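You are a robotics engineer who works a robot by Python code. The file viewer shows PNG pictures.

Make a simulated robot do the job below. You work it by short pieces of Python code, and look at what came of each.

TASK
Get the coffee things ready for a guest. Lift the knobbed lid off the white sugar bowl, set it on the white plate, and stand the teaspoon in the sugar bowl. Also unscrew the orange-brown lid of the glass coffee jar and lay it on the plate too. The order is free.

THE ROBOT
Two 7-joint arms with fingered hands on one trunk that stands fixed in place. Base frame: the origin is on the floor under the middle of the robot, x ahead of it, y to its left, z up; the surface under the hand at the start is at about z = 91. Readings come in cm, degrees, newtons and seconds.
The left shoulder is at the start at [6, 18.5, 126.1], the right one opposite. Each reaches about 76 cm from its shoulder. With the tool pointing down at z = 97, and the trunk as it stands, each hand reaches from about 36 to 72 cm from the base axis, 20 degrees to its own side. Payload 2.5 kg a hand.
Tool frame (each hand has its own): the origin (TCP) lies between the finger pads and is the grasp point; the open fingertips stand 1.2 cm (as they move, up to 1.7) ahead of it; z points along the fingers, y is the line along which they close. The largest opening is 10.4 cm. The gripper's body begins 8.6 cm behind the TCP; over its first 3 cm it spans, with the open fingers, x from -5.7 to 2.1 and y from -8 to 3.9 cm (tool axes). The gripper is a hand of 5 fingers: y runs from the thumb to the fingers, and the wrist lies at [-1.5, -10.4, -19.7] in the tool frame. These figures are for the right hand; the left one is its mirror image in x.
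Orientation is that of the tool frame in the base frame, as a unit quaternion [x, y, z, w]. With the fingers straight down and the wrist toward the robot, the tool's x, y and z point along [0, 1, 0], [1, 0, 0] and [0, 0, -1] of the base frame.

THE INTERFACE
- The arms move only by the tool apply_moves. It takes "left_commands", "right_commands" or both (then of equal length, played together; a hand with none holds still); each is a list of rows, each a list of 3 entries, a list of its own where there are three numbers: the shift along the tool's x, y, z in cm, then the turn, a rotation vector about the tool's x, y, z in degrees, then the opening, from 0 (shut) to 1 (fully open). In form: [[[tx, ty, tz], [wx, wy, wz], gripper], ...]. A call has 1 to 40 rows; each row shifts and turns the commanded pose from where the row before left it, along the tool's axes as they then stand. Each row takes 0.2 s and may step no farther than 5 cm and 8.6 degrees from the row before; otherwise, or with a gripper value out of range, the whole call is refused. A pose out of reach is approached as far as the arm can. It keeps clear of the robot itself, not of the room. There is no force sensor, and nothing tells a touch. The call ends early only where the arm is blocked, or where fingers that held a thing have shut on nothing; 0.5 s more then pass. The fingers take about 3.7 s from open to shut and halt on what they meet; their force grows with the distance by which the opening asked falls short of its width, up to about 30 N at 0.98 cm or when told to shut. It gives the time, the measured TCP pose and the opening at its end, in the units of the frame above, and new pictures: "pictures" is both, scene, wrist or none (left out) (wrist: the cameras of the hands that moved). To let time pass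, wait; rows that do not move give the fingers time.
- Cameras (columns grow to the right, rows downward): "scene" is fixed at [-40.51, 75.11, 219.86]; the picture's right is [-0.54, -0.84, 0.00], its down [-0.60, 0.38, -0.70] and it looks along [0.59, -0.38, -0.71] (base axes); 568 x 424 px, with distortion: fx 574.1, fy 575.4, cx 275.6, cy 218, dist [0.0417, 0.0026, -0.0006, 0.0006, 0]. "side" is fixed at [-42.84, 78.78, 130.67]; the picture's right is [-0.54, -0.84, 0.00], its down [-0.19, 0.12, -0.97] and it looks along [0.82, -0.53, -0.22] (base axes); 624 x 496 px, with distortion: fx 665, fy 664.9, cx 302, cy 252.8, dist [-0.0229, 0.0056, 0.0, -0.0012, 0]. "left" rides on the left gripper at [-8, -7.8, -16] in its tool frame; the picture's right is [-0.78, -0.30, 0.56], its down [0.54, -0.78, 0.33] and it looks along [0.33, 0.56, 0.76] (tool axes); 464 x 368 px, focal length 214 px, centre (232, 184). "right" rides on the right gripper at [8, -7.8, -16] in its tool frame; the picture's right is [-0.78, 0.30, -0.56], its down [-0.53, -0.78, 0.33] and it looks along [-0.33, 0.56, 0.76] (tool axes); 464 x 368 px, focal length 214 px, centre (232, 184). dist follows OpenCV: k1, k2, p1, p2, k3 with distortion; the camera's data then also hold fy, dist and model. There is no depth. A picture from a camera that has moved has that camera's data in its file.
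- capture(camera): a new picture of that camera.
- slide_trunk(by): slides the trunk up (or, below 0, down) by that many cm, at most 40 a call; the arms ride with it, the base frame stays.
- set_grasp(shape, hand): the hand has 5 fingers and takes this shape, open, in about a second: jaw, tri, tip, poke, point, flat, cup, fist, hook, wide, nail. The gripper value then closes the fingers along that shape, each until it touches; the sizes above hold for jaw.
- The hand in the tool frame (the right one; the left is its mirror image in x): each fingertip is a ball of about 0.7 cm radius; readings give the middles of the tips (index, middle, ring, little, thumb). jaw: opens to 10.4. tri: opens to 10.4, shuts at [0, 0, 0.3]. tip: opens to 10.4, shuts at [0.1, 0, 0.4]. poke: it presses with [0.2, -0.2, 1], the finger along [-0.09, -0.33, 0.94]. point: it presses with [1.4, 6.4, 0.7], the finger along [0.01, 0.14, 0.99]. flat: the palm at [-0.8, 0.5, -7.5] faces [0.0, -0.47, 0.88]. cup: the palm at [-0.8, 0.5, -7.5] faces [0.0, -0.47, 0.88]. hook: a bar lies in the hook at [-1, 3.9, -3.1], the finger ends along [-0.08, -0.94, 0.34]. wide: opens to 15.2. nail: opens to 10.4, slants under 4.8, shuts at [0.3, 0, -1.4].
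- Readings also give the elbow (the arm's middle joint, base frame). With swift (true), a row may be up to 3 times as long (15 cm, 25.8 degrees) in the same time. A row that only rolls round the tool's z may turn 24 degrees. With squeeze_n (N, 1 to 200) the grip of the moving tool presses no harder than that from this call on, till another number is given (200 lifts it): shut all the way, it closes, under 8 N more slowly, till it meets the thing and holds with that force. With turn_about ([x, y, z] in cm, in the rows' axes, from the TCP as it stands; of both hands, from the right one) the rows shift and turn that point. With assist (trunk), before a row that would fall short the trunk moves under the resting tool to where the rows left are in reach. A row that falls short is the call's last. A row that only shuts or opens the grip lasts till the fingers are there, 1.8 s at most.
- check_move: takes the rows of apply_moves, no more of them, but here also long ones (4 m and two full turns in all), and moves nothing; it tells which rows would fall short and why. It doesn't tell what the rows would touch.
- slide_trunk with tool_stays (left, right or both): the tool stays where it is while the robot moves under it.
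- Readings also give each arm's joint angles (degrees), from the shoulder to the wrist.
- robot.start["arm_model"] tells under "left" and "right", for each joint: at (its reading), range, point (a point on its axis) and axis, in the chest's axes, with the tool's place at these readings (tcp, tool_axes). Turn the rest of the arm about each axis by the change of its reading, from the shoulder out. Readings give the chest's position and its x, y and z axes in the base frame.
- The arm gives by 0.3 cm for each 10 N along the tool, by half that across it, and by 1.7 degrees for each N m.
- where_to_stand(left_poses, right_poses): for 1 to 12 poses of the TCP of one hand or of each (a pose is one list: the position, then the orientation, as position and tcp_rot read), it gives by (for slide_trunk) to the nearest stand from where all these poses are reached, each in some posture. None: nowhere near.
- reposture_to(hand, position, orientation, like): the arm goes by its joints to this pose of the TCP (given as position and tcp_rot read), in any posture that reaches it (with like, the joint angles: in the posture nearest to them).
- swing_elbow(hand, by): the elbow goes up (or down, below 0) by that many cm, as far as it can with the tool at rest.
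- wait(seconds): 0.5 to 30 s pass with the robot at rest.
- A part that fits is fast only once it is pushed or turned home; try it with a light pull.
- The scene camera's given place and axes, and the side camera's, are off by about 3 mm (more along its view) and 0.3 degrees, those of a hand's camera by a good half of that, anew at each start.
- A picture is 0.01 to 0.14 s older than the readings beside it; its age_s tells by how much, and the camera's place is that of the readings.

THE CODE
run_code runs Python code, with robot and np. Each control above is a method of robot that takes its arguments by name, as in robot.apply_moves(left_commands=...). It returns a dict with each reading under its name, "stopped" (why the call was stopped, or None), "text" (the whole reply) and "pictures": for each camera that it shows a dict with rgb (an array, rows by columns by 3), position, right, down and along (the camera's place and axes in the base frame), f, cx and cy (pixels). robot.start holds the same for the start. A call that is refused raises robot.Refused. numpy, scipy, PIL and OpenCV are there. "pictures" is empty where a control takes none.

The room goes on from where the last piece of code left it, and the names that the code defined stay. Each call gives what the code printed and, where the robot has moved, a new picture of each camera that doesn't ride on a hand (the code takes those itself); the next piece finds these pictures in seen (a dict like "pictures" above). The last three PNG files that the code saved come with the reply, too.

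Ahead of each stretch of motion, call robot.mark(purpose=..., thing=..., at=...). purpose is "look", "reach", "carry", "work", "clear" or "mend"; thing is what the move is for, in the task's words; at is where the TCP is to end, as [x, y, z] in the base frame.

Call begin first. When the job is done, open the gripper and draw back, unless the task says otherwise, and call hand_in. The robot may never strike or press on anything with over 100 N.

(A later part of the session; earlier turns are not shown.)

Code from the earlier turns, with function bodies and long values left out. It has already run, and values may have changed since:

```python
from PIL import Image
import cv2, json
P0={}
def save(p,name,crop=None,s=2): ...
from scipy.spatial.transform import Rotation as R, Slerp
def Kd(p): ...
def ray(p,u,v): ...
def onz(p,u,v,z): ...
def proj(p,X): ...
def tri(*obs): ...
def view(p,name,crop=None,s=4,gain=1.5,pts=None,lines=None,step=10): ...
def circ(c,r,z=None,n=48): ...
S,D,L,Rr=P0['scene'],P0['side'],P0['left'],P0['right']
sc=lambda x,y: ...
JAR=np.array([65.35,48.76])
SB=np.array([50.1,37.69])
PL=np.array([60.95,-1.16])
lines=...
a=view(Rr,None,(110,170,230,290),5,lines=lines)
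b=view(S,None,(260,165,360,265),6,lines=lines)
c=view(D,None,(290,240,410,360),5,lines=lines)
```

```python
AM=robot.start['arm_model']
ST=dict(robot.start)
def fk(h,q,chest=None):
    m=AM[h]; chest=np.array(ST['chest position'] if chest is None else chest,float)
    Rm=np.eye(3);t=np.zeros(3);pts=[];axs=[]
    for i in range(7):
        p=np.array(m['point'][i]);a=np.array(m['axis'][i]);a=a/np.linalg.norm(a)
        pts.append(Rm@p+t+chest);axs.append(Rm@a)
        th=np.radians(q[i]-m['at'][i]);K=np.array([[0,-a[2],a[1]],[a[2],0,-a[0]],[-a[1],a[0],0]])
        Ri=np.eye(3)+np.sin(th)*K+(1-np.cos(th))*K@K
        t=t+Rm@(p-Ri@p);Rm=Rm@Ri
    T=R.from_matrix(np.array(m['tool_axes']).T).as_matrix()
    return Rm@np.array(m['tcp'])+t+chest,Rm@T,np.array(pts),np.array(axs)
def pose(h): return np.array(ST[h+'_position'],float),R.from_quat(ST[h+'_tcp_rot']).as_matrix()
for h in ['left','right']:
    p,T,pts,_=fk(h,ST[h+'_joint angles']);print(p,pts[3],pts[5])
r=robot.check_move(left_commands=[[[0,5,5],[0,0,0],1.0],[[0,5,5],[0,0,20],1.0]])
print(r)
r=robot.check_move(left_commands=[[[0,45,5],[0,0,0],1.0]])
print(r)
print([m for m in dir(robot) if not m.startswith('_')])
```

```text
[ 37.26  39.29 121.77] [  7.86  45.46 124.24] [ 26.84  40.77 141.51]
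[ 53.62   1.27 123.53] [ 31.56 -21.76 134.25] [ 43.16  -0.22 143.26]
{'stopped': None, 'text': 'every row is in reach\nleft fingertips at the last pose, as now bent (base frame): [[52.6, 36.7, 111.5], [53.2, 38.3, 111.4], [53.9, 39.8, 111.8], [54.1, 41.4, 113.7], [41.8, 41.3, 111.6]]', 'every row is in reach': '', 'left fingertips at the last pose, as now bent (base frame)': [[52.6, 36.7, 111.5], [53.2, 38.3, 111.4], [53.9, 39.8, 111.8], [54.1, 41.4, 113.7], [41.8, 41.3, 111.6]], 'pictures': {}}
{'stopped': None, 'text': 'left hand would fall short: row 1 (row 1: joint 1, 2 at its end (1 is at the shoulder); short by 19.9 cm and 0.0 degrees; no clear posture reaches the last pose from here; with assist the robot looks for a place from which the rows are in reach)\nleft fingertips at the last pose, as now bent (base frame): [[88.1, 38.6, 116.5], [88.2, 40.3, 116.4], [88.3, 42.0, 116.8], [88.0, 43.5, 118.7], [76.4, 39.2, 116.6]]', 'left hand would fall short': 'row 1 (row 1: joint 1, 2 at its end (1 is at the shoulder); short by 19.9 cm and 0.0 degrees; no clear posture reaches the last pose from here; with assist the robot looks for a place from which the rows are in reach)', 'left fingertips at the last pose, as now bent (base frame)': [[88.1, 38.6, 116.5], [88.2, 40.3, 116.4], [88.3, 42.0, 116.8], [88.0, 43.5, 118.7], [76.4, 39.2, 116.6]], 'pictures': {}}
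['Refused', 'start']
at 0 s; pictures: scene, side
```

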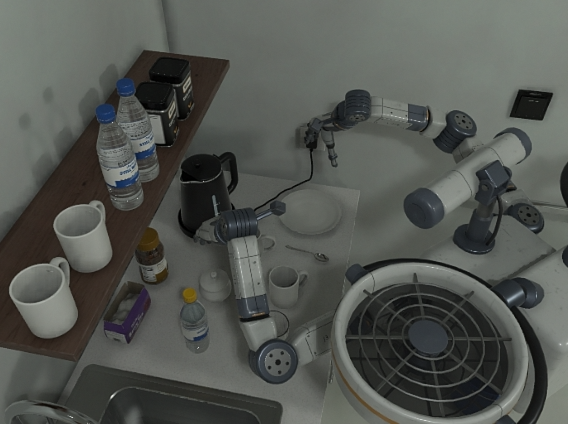

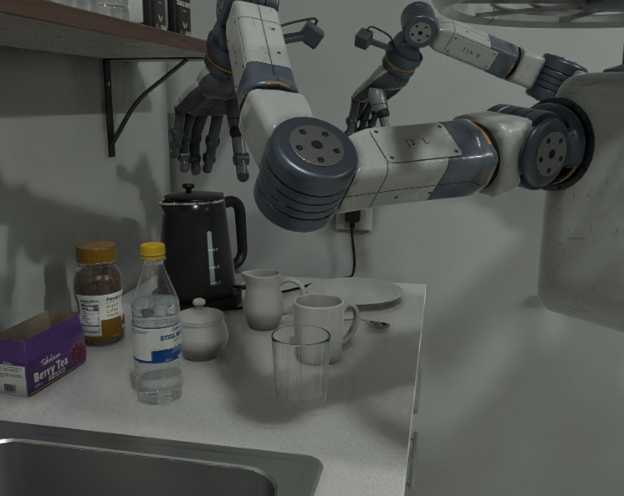

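```python
def Tdown(yaw):
    a=np.radians(yaw);y=np.array([np.cos(a),np.sin(a),0]);z=np.array([0,0,-1.]);return np.stack([np.cross(y,z),y,z],1)
def Tside(psi,pitch):
    a,b=np.radians([psi,pitch]);z=np.array([np.cos(a)*np.cos(b),np.sin(a)*np.cos(b),-np.sin(b)]);y=np.array([-np.sin(a),np.cos(a),0]);return np.stack([np.cross(y,z),y,z],1)
def seg(a,b,r1,r2=None,n=5):
    r2=r1 if r2 is None else r2
    return [list(np.array(a)*(1-t)+np.array(b)*t)+[r1*(1-t)+r2*t] for t in np.linspace(0,1,n)]
def hand_sph(h,w=10.4):
    s=[];nm=[]
    def add(x,n): s.extend(x);nm.extend([n]*len(x))
    t=w/2+.7
    for x0,x1,dz,dy in [(1.2,.6,0,0),(-.9,-1.1,0,0),(-2.8,-2.8,-.3,-.3),(-4.7,-4.3,-1.9,-1)]:
        mcp=[x0,2+dy,-7.9+dy*.5];tip=[x1,t,.3+dz];dip=[(x0+2*x1)/3,t+.65,-2.1+dz];pip=[(2*x0+x1)/3,5.9-(5.9-t)*.5+dy*.6,-5+(5.9-t)*.3+dz*.8]
        add(seg(mcp,pip,1.1,.95,4)+seg(pip,dip,.95,.85,3)+seg(dip,tip,.85,.7,3),'finger')
    add(seg([0,-t,.2],[0,-t,-2.6],.7,.9,3)+seg([0,-t,-2.6],[.3,-t*.6-1.7,-6],.9,1,3)+seg([.3,-t*.6-1.7,-6],[.6,-3.6,-11.2],1.1,1.7,4),'thumb')
    for x in [.8,-1.7,-4.2]: add(seg([x,1.5,-8.4],[-1.5+(x+1.5)*.65,-3.8,-11.8],1.6,1.8,4),'palm')
    add(seg([-1.5,-4.8,-12.6],[-1.5,-7.4,-15.7],2.2,3.3,3),'cuff')
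    add([[-1.5,-10.4,-19.7,4.2]],'wrist')
    add([[8.4,-8.5,-17,2.2]]+seg([1.5,-7.6,-16],[8,-8.5,-17],.9,.9,4),'cam')
    s=np.array(s)
    if h=='left': s[:,0]*=-1
    return s,nm
def cyl(c,r,z0,z1):
    def f(P):
        a=np.hypot(P[:,0]-c[0],P[:,1]-c[1])-r;b=np.maximum(z0-P[:,2],P[:,2]-z1)
        return np.where((a<0)&(b<0),np.maximum(a,b),np.hypot(np.maximum(a,0),np.maximum(b,0)))
    return f
NN=np.array([.70,.714,0]);TT=np.array([-.714,.70,0])
def box(n0,n1,t0,t1,z0,z1):
    def f(P):
        q=np.stack([P@NN,P@TT,P[:,2]],1);d=np.maximum(np.array([n0,t0,z0])-q,q-np.array([n1,t1,z1]))
        return np.linalg.norm(np.maximum(d,0),axis=1)+np.minimum(d.max(1),0)
    return f
print('mug handle',tri(sc(868,540),(D,358,312),(L,461,170)),'jug handle',tri(sc(742,408),(D,304,290),(L,382,115),(Rr,60,214)),'spout',tri((D,242,272),(L,315,115),(Rr,24,141)))
print('kettle spout',tri(sc(362,165),(D,160,202),(L,227,64)))
c=np.array([57.5,54.2,0]);print(c@NN,c@TT)
OB={'counter':box(27.3,90,-60,120,0,91),'wall':box(89.5,120,-100,200,0,250),'sidewall':box(-50,120,-90,-60.5,0,250),'shelf':box(65.5,90,-50,41,137.5,165),
 'tea':box(c@NN,c@NN+5.8,c@TT,c@TT+13.3,91,99.1),'bottle':cyl((39,48.75),3.4,91,106.5),'bottletop':cyl((39,48.75),2,91,112.6),
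 'bowl':cyl(SB,4.5,91,97.6),'dome':cyl(SB,2.5,91,98.6),'knob':cyl(SB,1.1,91,100.8),'mug':cyl((39,22.3),4.1,91,100.6),'mugh':cyl((37.7,16.9),1.8,91,99.6),'glass':cyl((28.06,32.8),4,91,100.2),
 'jug':cyl((57.1,22.5),3.8,91,101),'jugh':cyl((54.2,17.8),1.8,91,100),'kettle':cyl((77.1,27.2),8.3,91,114.7),'plate':cyl((61.3,-1.8),9.8,91,93.2)}
def clear(h,p,T,w=10.4,skip=(),extra=None,k=4):
    s,nm=hand_sph(h,w);P=s[:,:3]@T.T+p;r=s[:,3]
    if extra is not None:
        e=np.array(extra);P=np.vstack([P,e[:,:3]]);r=np.r_[r,e[:,3]];nm=nm+['arm/load']*len(e)
    out=[]
    for n,f in OB.items():
        if n in skip: continue
        d=f(P)-r;i=d.argmin();out.append((round(float(d[i]),1),n,nm[i]))
    return sorted(out)[:k]
im=view(D,None,(150,0,460,200),4)
for h in ['left','right']:
    p,T=pose(h);s,_=hand_sph(h);P=s[:,:3]@T.T+p
    for (u,v),X,r in zip(proj(D,P),P,s[:,3]):
        cv2.circle(im,(int((u-150+.5)*4),int((v+.5)*4)),int(4*665*r/((X-D['position'])@D['along'])),(0,255,0),1)
Image.fromarray(im).save('a.png')
view(D,'b.png',(150,0,460,200),4,gain=2)
JAR=np.array([65.3,49.0])
for psi in [15,20,25,30]:
  for pit,z in [(20,99),(25,98),(25,99.5),(32,98),(32,99.5)]:
    T=Tside(psi,pit);p=np.r_[JAR+0.9*np.array([np.cos(np.radians(psi)),np.sin(np.radians(psi))]),z]
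    W=p+T@[1.5,-10.4,-19.7]
    print(psi,pit,z,W,np.hypot(*(W[:2]-[6,18.5])).round(1),np.linalg.norm(W-[6,18.5,126.06]).round(1),clear('left',p,T,9.4))
```

```text
mug handle (array([38.19, 15.3 , 97.51]), [0.16, 0.12, 0.1]) jug handle (array([52.65, 16.41, 97.82]), [0.33, 0.02, 0.42, 0.2]) spout (array([ 58.87,  25.57, 101.09]), [0.07, 0.29, 0.34])
kettle spout (array([ 75.25,  33.63, 112.2 ]), [0.38, 0.23, 0.26])
78.9488 -3.115
15 20 99 [ 50.48  34.26 104.33] 47.2 52.0 [(-0.2, 'knob', 'cuff'), (0.7, 'tea', 'finger'), (1.1, 'dome', 'cuff'), (1.7, 'bowl', 'palm')]
15 25 98 [ 51.    34.4  104.97] 47.7 52.2 [(0.3, 'knob', 'cuff'), (0.7, 'tea', 'finger'), (1.5, 'dome', 'cuff'), (1.8, 'bowl', 'palm')]
15 25 99.5 [ 51.    34.4  106.47] 47.7 51.6 [(0.7, 'tea', 'finger'), (1.4, 'knob', 'cuff'), (3.0, 'bowl', 'palm'), (3.0, 'dome', 'cuff')]
15 32 98 [ 51.96  34.66 107.17] 48.7 52.2 [(0.6, 'tea', 'finger'), (2.1, 'knob', 'cuff'), (3.1, 'bowl', 'palm'), (3.4, 'dome', 'cuff')]
15 32 99.5 [ 51.96  34.66 108.67] 48.7 51.7 [(0.6, 'tea', 'finger'), (3.3, 'knob', 'cuff'), (4.1, 'wall', 'finger'), (4.4, 'bowl', 'palm')]
20 20 99 [ 51.83  33.03 104.33] 48.1 52.8 [(0.5, 'knob', 'cuff'), (1.0, 'tea', 'finger'), (1.4, 'dome', 'cuff'), (1.7, 'bowl', 'palm')]
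20 25 98 [ 52.33  33.21 104.97] 48.6 53.0 [(0.9, 'tea', 'finger'), (1.0, 'knob', 'cuff'), (1.8, 'bowl', 'palm'), (1.8, 'dome', 'cuff')]
20 25 99.5 [ 52.33  33.21 106.47] 48.6 52.4 [(0.9, 'tea', 'finger'), (2.0, 'knob', 'cuff'), (3.0, 'bowl', 'palm'), (3.2, 'dome', 'cuff')]
20 32 98 [ 53.26  33.55 107.17] 49.6 53.1 [(0.8, 'tea', 'finger'), (2.7, 'knob', 'cuff'), (3.1, 'bowl', 'palm'), (3.5, 'counter', 'finger')]
20 32 99.5 [ 53.26  33.55 108.67] 49.6 52.6 [(0.8, 'tea', 'finger'), (3.8, 'knob', 'cuff'), (4.4, 'bowl', 'palm'), (4.4, 'wall', 'finger')]
25 20 99 [ 53.27  31.91 104.33] 49.1 53.7 [(1.2, 'tea', 'finger'), (1.6, 'knob', 'cuff'), (1.8, 'bowl', 'palm'), (2.0, 'dome', 'cuff')]
25 25 98 [ 53.75  32.14 104.97] 49.7 54.0 [(1.1, 'tea', 'finger'), (2.0, 'bowl', 'palm'), (2.0, 'knob', 'cuff'), (2.4, 'dome', 'cuff')]
25 25 99.5 [ 53.75  32.14 106.47] 49.7 53.4 [(1.1, 'tea', 'finger'), (2.9, 'knob', 'cuff'), (3.1, 'bowl', 'palm'), (3.7, 'dome', 'cuff')]
25 32 98 [ 54.65  32.56 107.17] 50.6 54.0 [(1.1, 'tea', 'finger'), (3.3, 'bowl', 'palm'), (3.5, 'counter', 'finger'), (3.5, 'knob', 'cuff')]
25 32 99.5 [ 54.65  32.56 108.67] 50.6 53.5 [(1.1, 'tea', 'finger'), (4.4, 'bowl', 'palm'), (4.5, 'knob', 'cuff'), (4.8, 'wall', 'finger')]
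30 20 99 [ 54.8   30.93 104.33] 50.4 54.9 [(1.5, 'tea', 'finger'), (1.8, 'jug', 'wrist'), (2.2, 'bowl', 'palm'), (2.8, 'knob', 'cuff')]
30 25 98 [ 55.27  31.2  104.97] 50.9 55.1 [(1.5, 'tea', 'finger'), (2.3, 'bowl', 'palm'), (2.3, 'jug', 'wrist'), (3.1, 'counter', 'finger')]
30 25 99.5 [ 55.27  31.2  106.47] 50.9 54.5 [(1.5, 'tea', 'finger'), (3.3, 'bowl', 'palm'), (3.3, 'jug', 'wrist'), (3.9, 'knob', 'cuff')]
30 32 98 [ 56.12  31.69 107.17] 51.8 55.2 [(1.6, 'tea', 'finger'), (3.5, 'bowl', 'palm'), (3.5, 'counter', 'finger'), (4.0, 'jug', 'wrist')]
30 32 99.5 [ 56.12  31.69 108.67] 51.8 54.7 [(1.6, 'tea', 'finger'), (4.5, 'bowl', 'palm'), (5.0, 'counter', 'finger'), (5.2, 'jug', 'wrist')]
at 0 s; pictures: a.png, b.png
```

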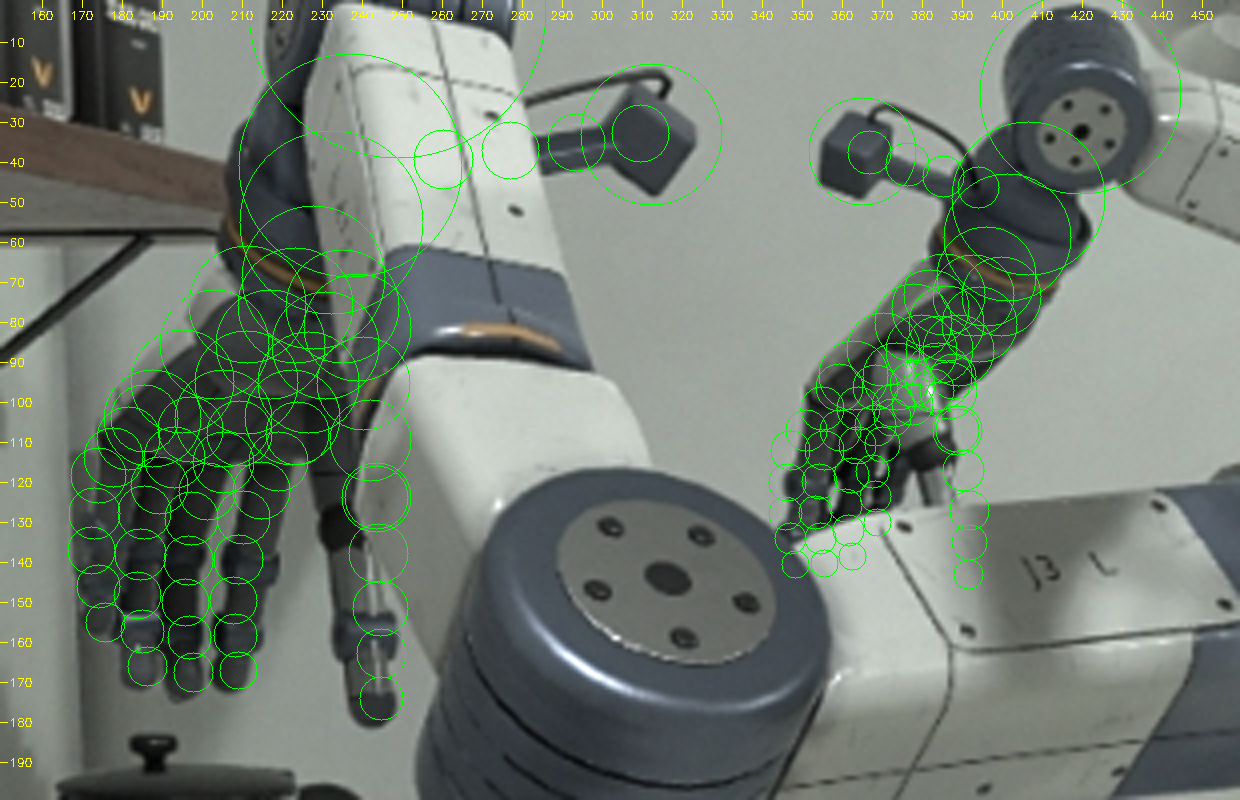

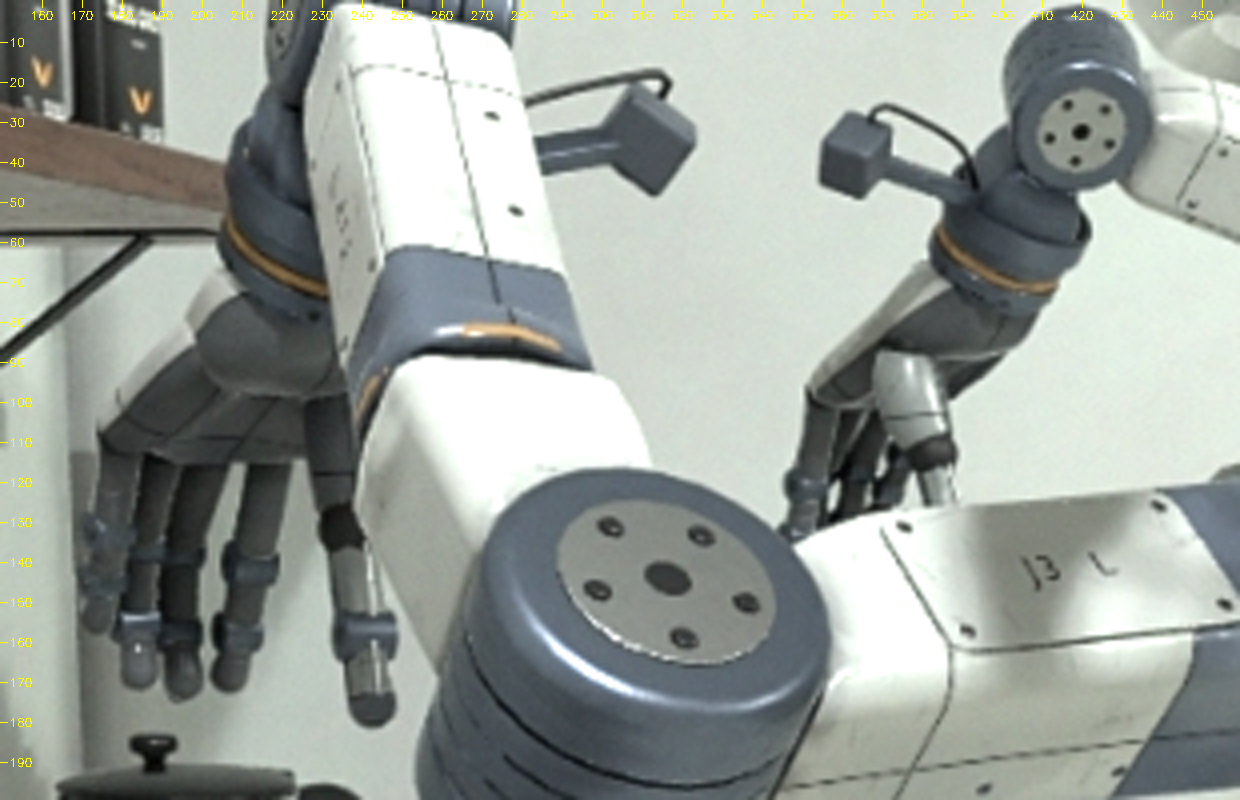

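```python
def hh(pl,Tl,wl,pr,Tr,wr):
    a,na=hand_sph('left',wl);b,nb=hand_sph('right',wr)
    A=a[:,:3]@Tl.T+pl;B=b[:,:3]@Tr.T+pr
    d=np.linalg.norm(A[:,None]-B[None],axis=2)-a[:,3][:,None]-b[:,3][None]
    i,j=np.unravel_index(d.argmin(),d.shape);return round(d.min(),1),na[i],nb[j]
for pit,z in [(25,99),(28,98.5)]:
    print([(y,hh(np.array([.9,0,z]),Tside(0,pit),7.2,np.array([0,0,106.3]),Tdown(y),8.5)[0]) for y in range(-180,180,20)])
def ik(h,p,T,q0,chest=None,it=30,center=0.0):
    q=np.array(q0,float);rg=np.array(AM[h]['range']);mid=rg.mean(1);half=(rg[:,1]-rg[:,0])/2
    for k in range(it):
        x,M,pts,ax=fk(h,q,chest)
        e=np.r_[p-x,20*R.from_matrix(T@M.T).as_rotvec()]
        if np.linalg.norm(e)<.02 and k>1: break
        J=np.vstack([np.cross(ax,x-pts).T,20*ax.T])
        u=(q-mid)/half;w=np.clip(1-np.abs(u)**10,0.02,1)
        Jp=(w[:,None]*J.T)@np.linalg.inv(J@(w[:,None]*J.T)+.5*np.eye(6))
        dq=Jp@e
        if k<2: dq+=(np.eye(7)-np.linalg.pinv(J)@J)@(-center*u**3)
        dq*=min(1,.3/np.abs(dq).max())
        q=np.clip(q+np.degrees(dq),rg[:,0]+1,rg[:,1]-1)
    return q,np.linalg.norm(e),pts
def lin(p0,T0,p1,T1,ds=3.5,da=8):
    rv=R.from_matrix(T1@T0.T).as_rotvec()
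    n=max(1,int(np.ceil(max(np.linalg.norm(np.array(p1)-p0)/ds,np.degrees(np.linalg.norm(rv))/da))))
    return [(np.array(p0)+(np.array(p1)-p0)*t,R.from_rotvec(rv*t).as_matrix()@T0) for t in np.arange(1,n+1)/n]
def torows(p,T,poses,g):
    rows=[];gs=np.broadcast_to(g,len(poses))
    for (p1,T1),gg in zip(poses,gs):
        rows.append([[float(v) for v in T.T@(np.array(p1)-p)],[float(v) for v in np.degrees(R.from_matrix(T.T@T1).as_rotvec())],float(gg)]);p,T=np.array(p1),T1
    return rows
def chk(h,poses,dz=0):
    p,T=pose(h)
    r=robot.check_move(**{h+'_commands':torows(p,T,[(np.array(a,float)+[0,0,dz],b) for a,b in poses],1.0)})
    return r['text'].split('\n')[0]
for c in [(40,3,118),(40,3,110),(44,0,112),(38,-2,112),(38,8,112)]:
  for y0 in [-60,-90]:
    ys=list(range(y0,241,15))
    t=chk('right',[(c,Tdown(y)) for y in ys])
    print(c,y0,t[:260])
```

```text
[(-180, np.float64(0.8)), (-160, np.float64(0.9)), (-140, np.float64(1.1)), (-120, np.float64(1.7)), (-100, np.float64(2.4)), (-80, np.float64(3.0)), (-60, np.float64(2.3)), (-40, np.float64(1.6)), (-20, np.float64(1.0)), (0, np.float64(1.2)), (20, np.float64(1.7)), (40, np.float64(2.2)), (60, np.float64(2.9)), (80, np.float64(3.5)), (100, np.float64(2.7)), (120, np.float64(2.0)), (140, np.float64(1.3)), (160, np.float64(0.8))]
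[(-180, np.float64(0.8)), (-160, np.float64(0.9)), (-140, np.float64(1.0)), (-120, np.float64(1.6)), (-100, np.float64(2.4)), (-80, np.float64(3.2)), (-60, np.float64(2.4)), (-40, np.float64(1.7)), (-20, np.float64(1.0)), (0, np.float64(1.2)), (20, np.float64(1.6)), (40, np.float64(2.2)), (60, np.float64(2.9)), (80, np.float64(3.7)), (100, np.float64(2.8)), (120, np.float64(2.0)), (140, np.float64(1.3)), (160, np.float64(0.8))]
(40, 3, 118) -60 right hand would fall short: row 10, 11, 12, 13, 14, 15, 16, 17, 18, 19, 20, 21 (row 10: joint 7 at its end (1 is at the shoulder); short by 0.0 cm and 6.0 degrees; the last pose is in reach with the trunk moved by 10.0 cm; with assist the robot looks for a pl
(40, 3, 118) -90 right hand would fall short: row 12, 13, 14, 15, 16, 17, 18, 19, 20, 21, 22, 23 (row 12: joint 7 at its end (1 is at the shoulder); short by 0.0 cm and 6.0 degrees; the last pose is in reach with the trunk moved by 10.0 cm; with assist the robot looks for a pl
(40, 3, 110) -60 right hand would fall short: row 10, 11, 12, 13, 14, 15, 16, 17, 18, 19, 20, 21 (row 10: joint 7 at its end (1 is at the shoulder); short by 0.2 cm and 5.0 degrees; another posture of the arm reaches the last pose; with assist the robot looks for a place from 
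(40, 3, 110) -90 right hand would fall short: row 12, 13, 14, 15, 16, 17, 18, 19, 20, 21, 22, 23 (row 12: joint 7 at its end (1 is at the shoulder); short by 0.1 cm and 6.0 degrees; another posture of the arm reaches the last pose; with assist the robot looks for a place from 
(44, 0, 112) -60 right hand would fall short: row 10, 11, 12, 13, 14, 15, 16, 17, 18, 19, 20, 21 (row 10: joint 7 at its end (1 is at the shoulder); short by 0.0 cm and 14.0 degrees; another posture of the arm reaches the last pose; with assist the robot looks for a place from
(44, 0, 112) -90 right hand would fall short: row 12, 13, 14, 15, 16, 17, 18, 19, 20, 21, 22, 23 (row 12: joint 7 at its end (1 is at the shoulder); short by 0.0 cm and 14.0 degrees; another posture of the arm reaches the last pose; with assist the robot looks for a place from
(38, -2, 112) -60 right hand would fall short: row 10, 11, 12, 13, 14, 15, 16, 17, 18, 19, 20, 21 (row 10: joint 7 at its end (1 is at the shoulder); short by 0.0 cm and 8.0 degrees; another posture of the arm reaches the last pose; with assist the robot looks for a place from 
(38, -2, 112) -90 right hand would fall short: row 12, 13, 14, 15, 16, 17, 18, 19, 20, 21, 22, 23 (row 12: joint 7 at its end (1 is at the shoulder); short by 0.1 cm and 8.0 degrees; another posture of the arm reaches the last pose; with assist the robot looks for a place from 
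(38, 8, 112) -60 right hand would fall short: row 11, 12, 13, 14, 15, 16, 17, 18, 19, 20, 21 (row 11: joint 7 at its end (1 is at the shoulder); short by 0.0 cm and 15.0 degrees; no clear posture reaches the last pose from here; it does with the tool turned by [13.0, -8.0, 0.0
(38, 8, 112) -90 right hand would fall short: row 1, 13, 14, 15, 16, 17, 18, 19, 20, 21, 22, 23 (row 1: the arm would meet the robot's body; short by 1.5 cm and 6.0 degrees; no clear posture reaches the last pose from here; it does with the tool turned by [13.0, -8.0, 0.0] deg
at 0 s; pictures: scene, side
```

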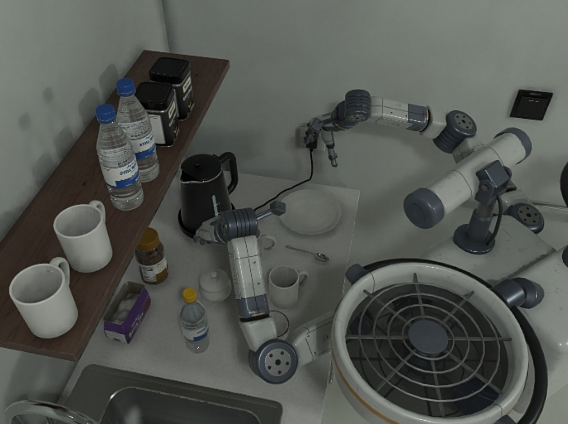

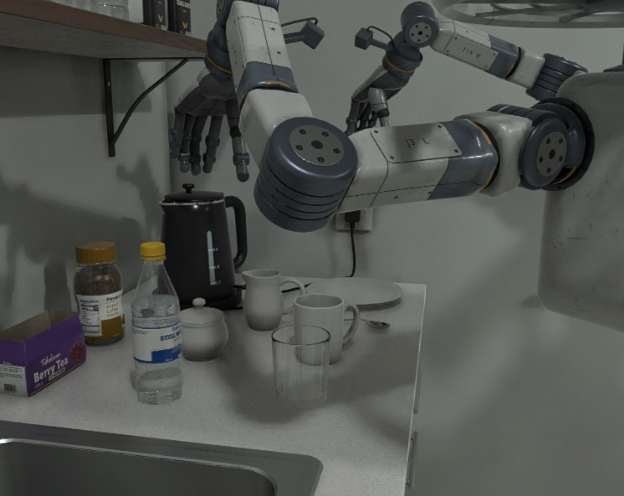

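```python
import re
def firstbad(t):
    m=re.search(r'row (\d+)',t);return int(m.group(1)) if m else None
for c in [(40,3,118),(40,3,112),(44,0,118),(44,0,112),(42,-3,115),(38,-2,112),(46,-4,112),(44,2,107),(48,3,112)]:
    ys=list(range(-10,-241,-10));t=chk('right',[(c,Tdown(y)) for y in ys]);k=firstbad(t)
    ys2=list(range(0,120,5));t2=chk('right',[(c,Tdown(y)) for y in ys2]);k2=firstbad(t2)
    print(c,ys[k-1] if k else None,re.search(r'\(row[^;]*',t).group(0) if k else '',ys2[k2-1] if k2 else None)
hd=lambda a:np.array([np.cos(np.radians(a)),np.sin(np.radians(a)),0])
Tg=Tside(22,25);pg=np.r_[JAR,99]+.9*hd(22)
seq=[(pg-11*hd(22)+[0,0,10],Tg),(pg,Tg),(pg+[0,0,13],Tg),((46,6,112),Tside(-20,25)),((44,0,104),Tside(-20,25)),((44,0,104),Tside(-50,25)),((44,0,104),Tside(-80,25)),((46,6,112),Tside(-20,25)),(pg+[0,0,13],Tg),(pg,Tg),(pg-11*hd(22)+[0,0,10],Tg),
 ((50,37.7,108),Tdown(0)),((50,37.7,100),Tdown(0)),((50,37.7,108),Tdown(0)),((59,2,108),Tdown(-20)),((59,2,95),Tdown(-20)),((59,2,102),Tdown(-20)),((51,9.5,100),Tdown(-59)),((51,9.5,91),Tdown(-59)),((51,9.5,108),Tdown(-59))]
Tsp=lambda yaw,el:Tdown(yaw)@R.from_euler('y',el,degrees=True).as_matrix()
print(Tsp(-59,55))
seq+=[((52,38,112),Tsp(-59,55)),((52,38,100),Tsp(-59,55))]
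for dz in [0,4,8]:
    print(dz,chk('left',seq,dz))
```

```text
(40, 3, 118) -110 (row 11: the arm would meet the robot's body 75
(40, 3, 112) None  75
(44, 0, 118) -110 (row 11: the arm would meet the robot's body 65
(44, 0, 112) -130 (row 13: the arm would meet the robot's body 65
(42, -3, 115) None  65
(38, -2, 112) None  75
(46, -4, 112) -140 (row 14: joint 3, 6 at its end (1 is at the shoulder) 60
(44, 2, 107) -140 (row 14: joint 2, 6 at its end (1 is at the shoulder) 70
(48, 3, 112) -100 (row 10: the arm would meet the robot's body 65
[[ 0.49  0.52  0.7 ]
 [ 0.3  -0.86  0.42]
 [ 0.82  0.   -0.57]]
0 every row is in reach
4 left hand would fall short: row 15 (row 15: the arm would meet the other arm; short by 0.4 cm and 0.0 degrees; another posture of the arm reaches the last pose; with assist the robot looks for a place from which the rows are in reach)
8 left hand would fall short: row 15, 16, 17 (row 15: the arm would meet the other arm; short by 0.6 cm and 0.0 degrees; another posture of the arm reaches the last pose; with assist the robot looks for a place from which the rows are in reach)
at 0 s; pictures: scene, side
```

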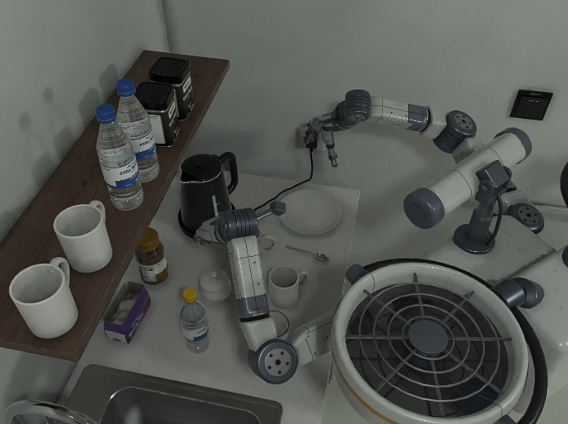

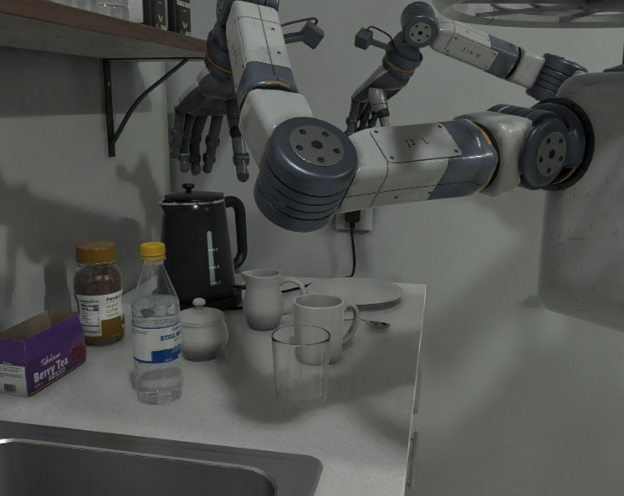

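```python
def track(h,q0,poses,chest=None,center=.15):
    q=np.array(q0,float);out=[]
    for p,T in poses:
        q,e,pts=ik(h,np.array(p,float),T,q,chest,center=center);out.append((q,e,pts))
    return out
for c,ch in [((41,2,109.5),126),((41,2,109.5),122)]:
    p,T=pose('right')
    ps=lin(p,T,np.array(c),Tdown(0))+[(c,Tdown(y)) for y in range(-5,-241,-5)]
    o=track('right',ST['right_joint angles'],ps,[0,0,ch])
    for y,(q,e,pts) in list(zip(range(-5,-241,-5),o[-48:]))[3::4]: print(y,q.round(0),round(e,2),pts[3])
for xy in [(41,2),(40,3),(42,0),(39,4)]:
  res=[]
  for z in [109,111,113,115,117]:
    ys=list(range(-10,-241,-10));t=chk('right',[((*xy,z),Tdown(y)) for y in ys]);k=firstbad(t);res.append(ys[k-1] if k else None)
  print(xy,res)
```

```text
-20 [ 111.   10. -103.  110. -106.   93.  -61.] 0.0 [ 31.26 -21.17 135.35]
-40 [ 115.    2. -107.  100.  -94.   97.  -46.] 0.0 [ 30.76 -17.33 136.87]
-60 [ 116.   -5. -110.   89.  -83.  101.  -34.] 0.0 [ 30.31 -14.2  137.11]
-80 [ 115.  -10. -113.   76.  -73.  106.  -23.] 0.0 [ 30.18 -11.92 136.24]
-100 [ 111.  -13. -114.   64.  -65.  112.  -12.] 0.0 [ 30.34 -10.44 134.69]
-120 [ 110.  -16. -119.   52.  -53.  114.   -2.] 0.02 [ 30.18  -9.19 133.85]
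-140 [ 110.  -18. -129.   43.  -37.  114.    9.] 0.02 [ 30.04  -8.51 133.44]
-160 [ 106.  -14. -123.   40.  -35.  114.   28.] 0.02 [ 31.07 -10.36 132.18]
-180 [ 101.   -5. -107.   44.  -42.  110.   51.] 0.0 [ 32.35 -14.2  130.49]
-200 [  99.    4. -100.   54.  -42.  101.   72.] 0.0 [ 32.8  -18.49 129.85]
-220 [ 98.  14. -97.  66. -43.  87.  91.] 0.0 [ 32.47 -22.89 129.61]
-240 [ 99.  22. -97.  79. -47.  73. 111.] 0.0 [ 31.48 -26.84 129.76]
-20 [ 117.   10. -100.  108. -100.   93.  -64.] 0.0 [ 30.12 -21.48 133.92]
-40 [ 121.    2. -105.   99.  -89.   98.  -50.] 0.0 [ 29.48 -17.62 135.44]
-60 [ 122.   -5. -109.   87.  -78.  103.  -38.] 0.0 [ 29.03 -14.38 135.61]
-80 [ 121.  -10. -112.   75.  -69.  108.  -27.] 0.0 [ 28.99 -11.93 134.68]
-100 [ 118.  -14. -115.   61.  -60.  114.  -16.] 0.01 [ 29.15 -10.14 133.27]
-120 [ 120.  -20. -130.   49.  -39.  114.   -9.] 0.01 [ 28.12  -7.72 133.27]
-140 [ 119.  -22. -144.   40.  -21.  114.    2.] 1.42 [ 28.34  -7.29 132.39]
-160 [ 116.  -21. -146.   36.  -11.  114.   19.] 1.14 [ 29.05  -7.99 131.55]
-180 [ 111.   -9. -124.   41.  -22.  111.   45.] 0.0 [ 30.97 -12.57 130.62]
-200 [ 108.    2. -109.   52.  -31.  102.   69.] 0.01 [ 31.96 -17.61 129.61]
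-220 [ 106.   12. -102.   64.  -35.   89.   90.] 0.0 [ 31.85 -22.32 129.06]
-240 [ 106.   21. -100.   77.  -40.   75.  110.] 0.0 [ 30.93 -26.41 128.98]
(41, 2) [None, None, -140, -120, -110]
(40, 3) [None, None, -130, -120, -110]
(42, 0) [None, None, None, -130, -120]
(39, 4) [None, None, -130, -110, -110]
at 0 s; pictures: scene, side
```

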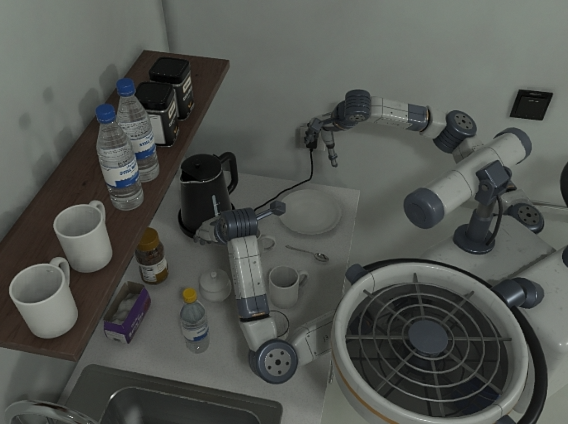

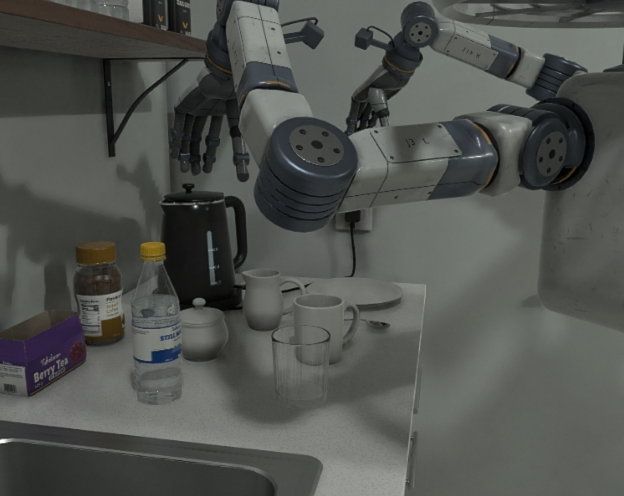

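```python
from scipy.ndimage import gaussian_filter1d
CMD={h:pose(h) for h in ['left','right']};G={'left':1.0,'right':1.0}
def path(way,ds=3.5,da=8.0,sm=0.7,n=None,ramp=2.5):
    P=np.array([w[0] for w in way],float);Rs=R.from_matrix([w[1] for w in way])
    c=[max(np.linalg.norm(P[i+1]-P[i])/ds,np.degrees((Rs[i+1]*Rs[i].inv()).magnitude())/da,1e-3) for i in range(len(P)-1)]
    s=np.r_[0,np.cumsum(c)];N=max(int(s[-1]*25),30);u=np.linspace(0,s[-1],N)
    X=np.stack([np.interp(u,s,P[:,k]) for k in range(3)],1);Q=Slerp(s,Rs)(u).as_quat()
    for i in range(1,N):
        if Q[i]@Q[i-1]<0:Q[i]*=-1
    Y=np.hstack([X,Q])
    if len(way)>2 and sm>0:
        Z=np.vstack([2*Y[0]-Y[:0:-1],Y,2*Y[-1]-Y[-2::-1]]);Y=gaussian_filter1d(Z,sm*N/s[-1],axis=0)[N-1:2*N-1]
    X=Y[:,:3];Rq=R.from_quat(Y[:,3:])
    c=np.maximum(np.linalg.norm(np.diff(X,axis=0),axis=1)/ds,np.degrees((Rq[1:]*Rq[:-1].inv()).magnitude())/da)+1e-9
    s=np.r_[0,np.cumsum(c)]
    def prof(n):
        k=np.arange(n);return np.minimum(1,np.minimum(k+1,n-k)/ramp)
    m=1
    while prof(m).sum()<s[-1]:m+=1
    if n: m=max(m,n)
    v=prof(m);t=np.minimum(np.cumsum(v)/v.sum()*s[-1],s[-1])
    Ro=Slerp(s,Rq)(t).as_matrix()
    out=[(np.array([np.interp(tt,s,X[:,k]) for k in range(3)]),Ro[i]) for i,tt in enumerate(t)]
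    out[-1]=(P[-1],Rs[-1].as_matrix())
    return out
def armsph(pts):
    return seg(pts[1],pts[3],4.5,4.5,6)+[list(pts[3])+[6]]+seg(pts[3],pts[5],4,3.3,8)
def pclear(h,poses,w=10.4,skip=(),load=None,k=6,show=False):
    o=track(h,ST[h+'_joint angles'],poses);best={}
    for i,((p,T),(q,e,pts)) in enumerate(zip(poses,o)):
        ex=armsph(pts)
        if load is not None: ex+=[list(p+T@np.array(l[:3]))+[l[3]] for l in load]
        for d,n,part in clear(h,p,T,w,skip,ex,k=30):
            if n not in best or d<best[n][0]:best[n]=(d,n,part,i)
        if show: print(i,p,q.round(0),round(e,2),pts[3])
    print(len(poses),'rows; end q',o[-1][0].round(0),'max err',round(max(x[1] for x in o),2),sorted(best.values())[:k])
PIC={}
def go(left=None,right=None,gl=None,gr=None,pictures='wrist',**kw):
    global ST
    hs={h:list(v) for h,v in (('left',left),('right',right)) if v is not None};gg={'left':gl,'right':gr}
    n=max(len(v) for v in hs.values());rows={};gs={}
    for h,v in hs.items():
        g=G[h] if gg[h] is None else gg[h]
        g=list(np.atleast_1d(g));g+=[g[-1]]*(n-len(g));v+=[v[-1]]*(n-len(v))
        rows[h]=torows(*CMD[h],v,g);gs[h]=g
    for i in range(0,n,40):
        a={h+'_commands':rows[h][i:i+40] for h in hs}
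        if pictures and i+40>=n:a['pictures']=pictures
        r=robot.apply_moves(**a,**kw)
        ST.update({k:v for k,v in r.items()});PIC.update(r['pictures'])
        j=min(i+40,n)-1
        for h in hs: CMD[h]=(np.array(hs[h][j][0],float),hs[h][j][1]);G[h]=gs[h][j]
        if r['stopped'] or 'short' in r['text']:
            print('STOPPED',r['text']);break
    rep(hs);return r
def rep(hs=('left','right')):
    for h in hs:
        p,T=pose(h)
        print(h,'at',p,'err',p-CMD[h][0],'rot err',np.degrees(R.from_matrix(T@CMD[h][1].T).as_rotvec()),'w',ST[h+'_grip_width'],'\n  q',ST[h+'_joint angles'],'elbow',ST[h+'_elbow'],'\n  tips',ST[h+'_fingertips'])
    print('clock',ST['clock'],'chest',ST['chest position'])
Tg=Tside(20,25);pg=np.r_[JAR,99.2]+.9*hd(20)
pre=pg-8.5*hd(20)+[0,0,8]
lp=path([CMD['left'],(pre,Tg)])
pclear('left',lp,show=True)
print(chk('left',lp))
```

```text
0 [ 37.72  39.43 121.53] [  7.  81.  35. 109.  83. -95.  17.] 0.0 [  7.92  45.38 123.38]
1 [ 38.81  39.8  120.76] [  5.  78.  36. 111.  78. -93.  21.] 0.0 [  7.98  45.15 121.68]
2 [ 40.17  40.26 119.81] [  3.  74.  37. 113.  72. -90.  27.] 0.0 [  7.91  44.78 119.78]
3 [ 41.53  40.73 118.85] [  1.  70.  38. 115.  66. -87.  34.] 0.0 [  7.69  44.35 118.15]
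4 [ 42.89  41.19 117.9 ] [ -1.  67.  37. 117.  60. -83.  41.] 0.0 [  7.43  43.9  116.77]
5 [ 44.26  41.66 116.94] [ -2.  65.  35. 118.  52. -79.  49.] 0.0 [  7.23  43.45 115.58]
6 [ 45.62  42.12 115.99] [ -2.  63.  31. 119.  45. -76.  58.] 0.0 [  7.22  42.97 114.52]
7 [ 46.98  42.59 115.03] [ -1.  60.  26. 119.  36. -74.  67.] 0.0 [  7.5   42.43 113.47]
8 [ 48.35  43.05 114.08] [  1.  58.  21. 119.  27. -73.  76.] 0.0 [  8.18  41.69 112.24]
9 [ 49.71  43.52 113.12] [  5.  54.  15. 117.  17. -73.  84.] 0.0 [  9.26  40.56 110.69]
10 [ 51.07  43.98 112.17] [  9.  48.  10. 115.   8. -73.  90.] 0.01 [ 10.66  38.92 108.9 ]
11 [ 52.43  44.45 111.21] [ 13.  42.   7. 111.  -2. -73.  96.] 0.01 [ 12.29  36.82 107.14]
12 [ 53.8   44.91 110.26] [ 16.  36.   5. 107. -11. -73. 101.] 0.01 [ 14.06  34.37 105.66]
13 [ 55.16  45.38 109.3 ] [ 20.  29.   5. 101. -21. -72. 107.] 0.01 [ 15.93  31.76 104.65]
14 [ 56.52  45.84 108.35] [ 24.  23.   5.  95. -30. -70. 114.] 0.02 [ 17.9   29.18 104.22]
15 [ 57.61  46.21 107.58] [ 28.  18.   6.  88. -37. -68. 120.] 0.01 [ 19.57  27.18 104.32]
16 [ 58.16  46.4  107.2 ] [ 30.  16.   7.  85. -41. -67. 123.] 0.01 [ 20.49  26.04 104.49]
17 rows; end q [ 30.  16.   7.  85. -41. -67. 123.] max err 0.02 [(1.4, 'glass', 'arm/load', 15), (1.6, 'bottletop', 'palm', 11), (4.0, 'bottle', 'palm', 13), (5.9, 'tea', 'finger', 16), (6.3, 'knob', 'palm', 16), (6.3, 'mug', 'arm/load', 16)]
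every row is in reach
at 0 s; pictures: scene, side
```

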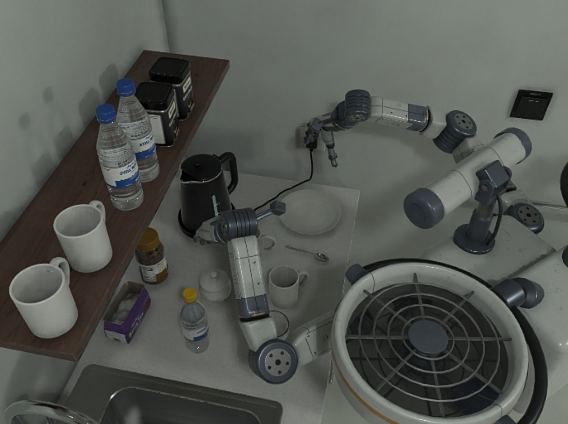

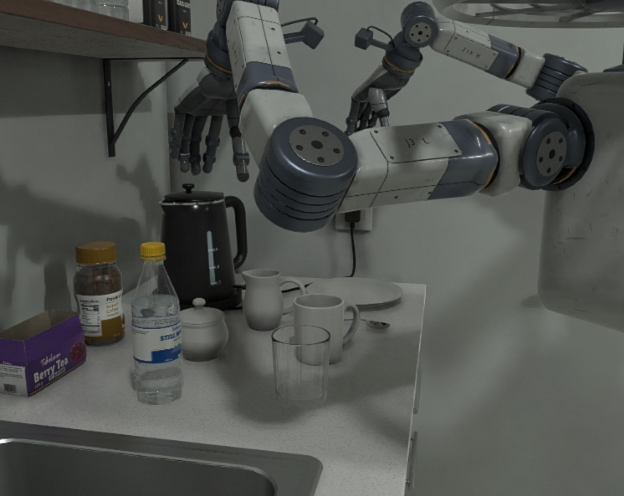

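```python
def mixT(A,B,t): return R.from_rotvec(R.from_matrix(B@A.T).as_rotvec()*t).as_matrix()@A
pre=pg-8*hd(20)+[0,0,11.5]
lp=path([CMD['left'],((51,42,118.5),mixT(CMD['left'][1],Tg,.62)),(pre,Tg)],sm=2)
pclear('left',lp)
t=chk('left',lp);print(t)
if t.startswith('every'):
    robot.mark(purpose='reach',thing='glass coffee jar',at=[float(v) for v in pg])
    r=go(left=lp)
    lines=[circ(JAR,3.15,107.6),circ(JAR,3.15,105.1),circ(JAR,3.8,101.5),circ(JAR,3.8,92.5)]
    view(PIC['left'],'a.png',None,2.5,gain=2,lines=lines,step=20,pts=[[57.5,54.2,99],[61.4,58.2,99],[57.5,54.2,91]])
    L1=PIC['left']
```

```text
17 rows; end q [ 34.  30.  -8.  86. -28. -78. 130.] max err 0.02 [(2.1, 'glass', 'arm/load', 16), (4.9, 'bottletop', 'palm', 12), (6.6, 'bottle', 'finger', 15), (8.5, 'shelf', 'palm', 1), (8.9, 'tea', 'finger', 16), (9.5, 'knob', 'palm', 16)]
every row is in reach
left at [ 58.95  46.6  110.7 ] err [0.32 0.03 0.  ] rot err [-0.02 -0.22  0.02] w 10.37 
  q [35.1, 33.4, -12.7, 85.3, -24.6, -79.5, 134.3] elbow [20.54, 33.13, 108.65] 
  tips [[-0.58, 5.84, 0.26], [1.11, 5.92, 0.36], [2.76, 5.92, 0.02], [4.37, 5.68, -1.88], [0.08, -5.89, 0.15]]
clock 3.9 chest [-0.04, 0.02, 126.03]
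at 4 s; pictures: scene, side, a.png
```

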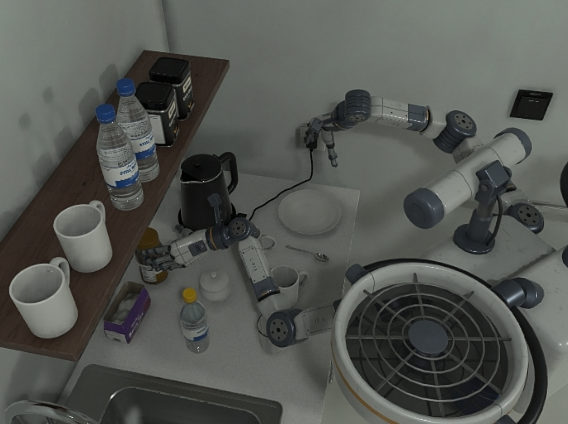

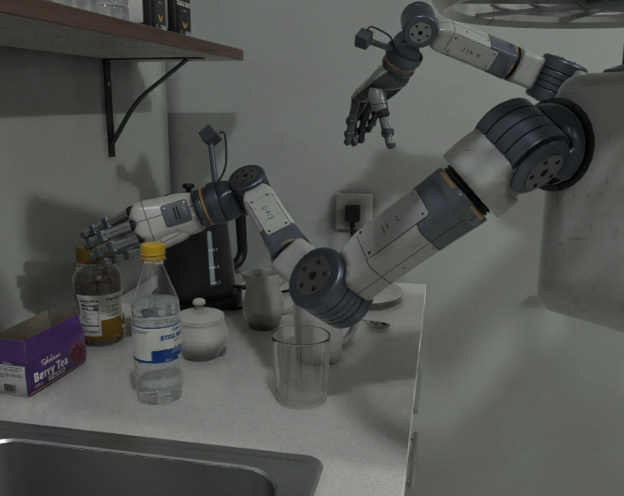

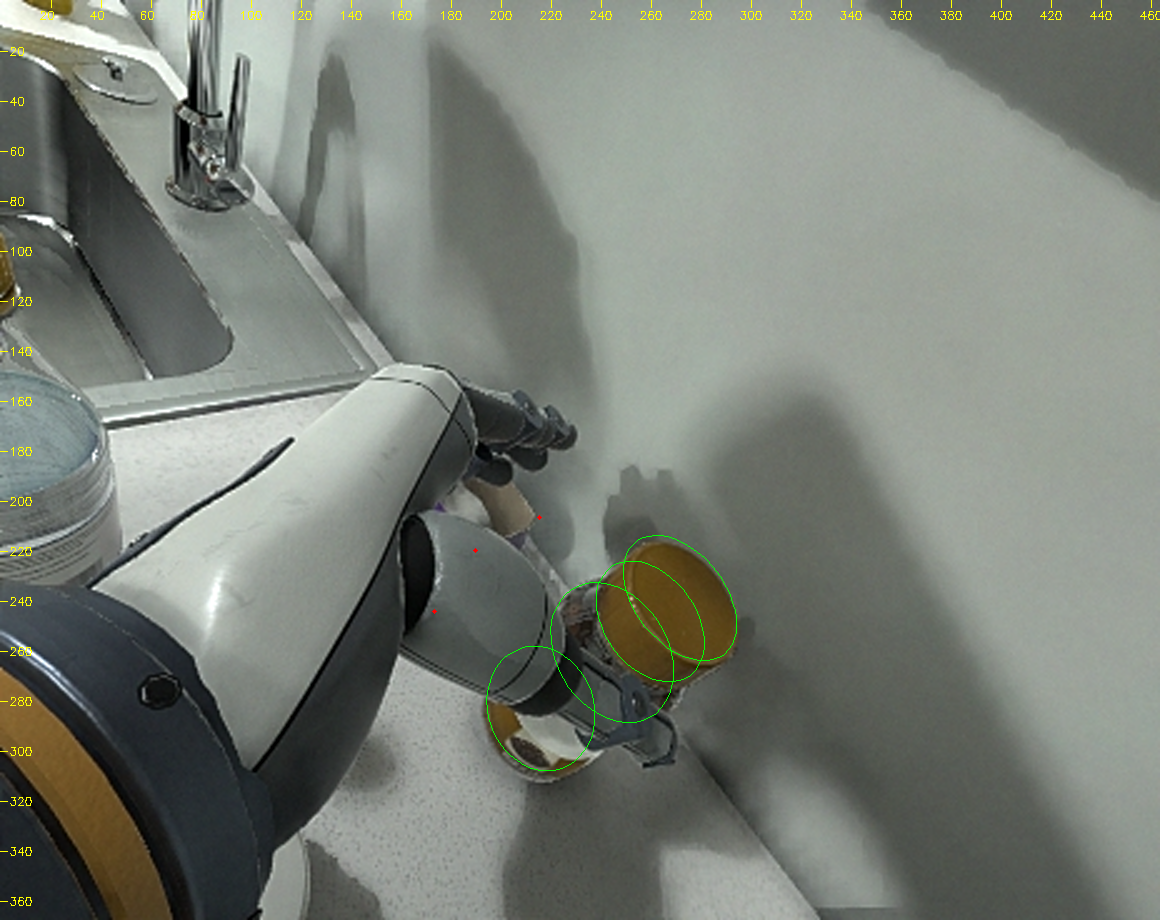

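```python
from scipy.optimize import least_squares
from scipy.spatial import ConvexHull
def lidmask(p,box_):
    im=cv2.resize(p['rgb'],None,fx=4,fy=4,interpolation=cv2.INTER_CUBIC)
    hsv=cv2.cvtColor(im,cv2.COLOR_RGB2HSV)
    m=((hsv[...,0]>12)&(hsv[...,0]<30)&(hsv[...,1]>110)&(hsv[...,2]>25)).astype(np.uint8)
    mm=np.zeros_like(m);b=[4*x for x in box_];mm[b[1]:b[3],b[0]:b[2]]=m[b[1]:b[3],b[0]:b[2]]
    mm=cv2.morphologyEx(mm,cv2.MORPH_CLOSE,np.ones((9,9),np.uint8));mm=cv2.morphologyEx(mm,cv2.MORPH_OPEN,cv2.getStructuringElement(cv2.MORPH_ELLIPSE,(15,15)))
    cs,_=cv2.findContours(mm,cv2.RETR_EXTERNAL,cv2.CHAIN_APPROX_NONE);c=max(cs,key=cv2.contourArea)[:,0,:]
    return (c[::4]+.5)/4-.5
def hulld(p,X,uv):
    H=ConvexHull(proj(p,X));return (uv@H.equations[:,:2].T+H.equations[:,2]).max(1)
def lidpts(x): return np.vstack([circ(x[:2],x[3],x[2]-.1),circ(x[:2],x[3],x[2]-x[4])])
obs=[(L1,lidmask(L1,(236,205,305,280))),(L,lidmask(L,(185,130,218,156))),(D,lidmask(D,(70,235,120,266)))]
obs[1]=(L,obs[1][1][obs[1][1][:,1]<154])
for ws in [(1,1,1),(1,1,.2),(1,0,1)]:
    s=least_squares(lambda x:np.concatenate([w*hulld(p,lidpts(x),uv) for w,(p,uv) in zip(ws,obs)]),[65.3,49,107.6,3.1,2.5],loss='soft_l1',f_scale=.4);print(s.x,np.abs(s.fun).mean())
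x=s.x
lines=[circ(x[:2],x[3],x[2]),circ(x[:2],x[3],x[2]-x[4]),circ(x[:2],3.8,101.5),circ(x[:2],3.8,92.5)]
a=view(L1,None,(170,185,310,325),6,gain=2,lines=lines);b=view(L1,None,(170,185,310,325),6,gain=2)
Image.fromarray(np.hstack([a,b])).save('a.png')
a=view(L,None,(180,125,260,205),9,gain=2,lines=lines);b=view(D,None,(50,230,170,350),6,gain=2,lines=lines)
Image.fromarray(np.hstack([a,b])).save('b.png')
print('tea far corner',tri((L1,213.5,206),sc(150,566),(D,48,310)),tri((L1,213.5,206),(L,211,196)))
print('tea near corner',onz(L,212,200,99),onz(L,232,206,91))
```

```text
[ 65.67  48.98 107.19   3.15   2.27] 0.9071776101365997
[ 65.72  49.02 107.27   3.09   2.69] 0.38857259756586837
[ 65.65  48.96 107.16   3.17   2.18] 0.8025225875518526
tea far corner (array([61.01, 57.88, 99.19]), [0.06, 0.47, 0.43]) (array([60.24, 56.82, 98.4 ]), [1.55, 1.55])
tea near corner [57.13 54.97 99.  ] [57.35 54.25 91.  ]
at 4 s; pictures: a.png, b.png
```

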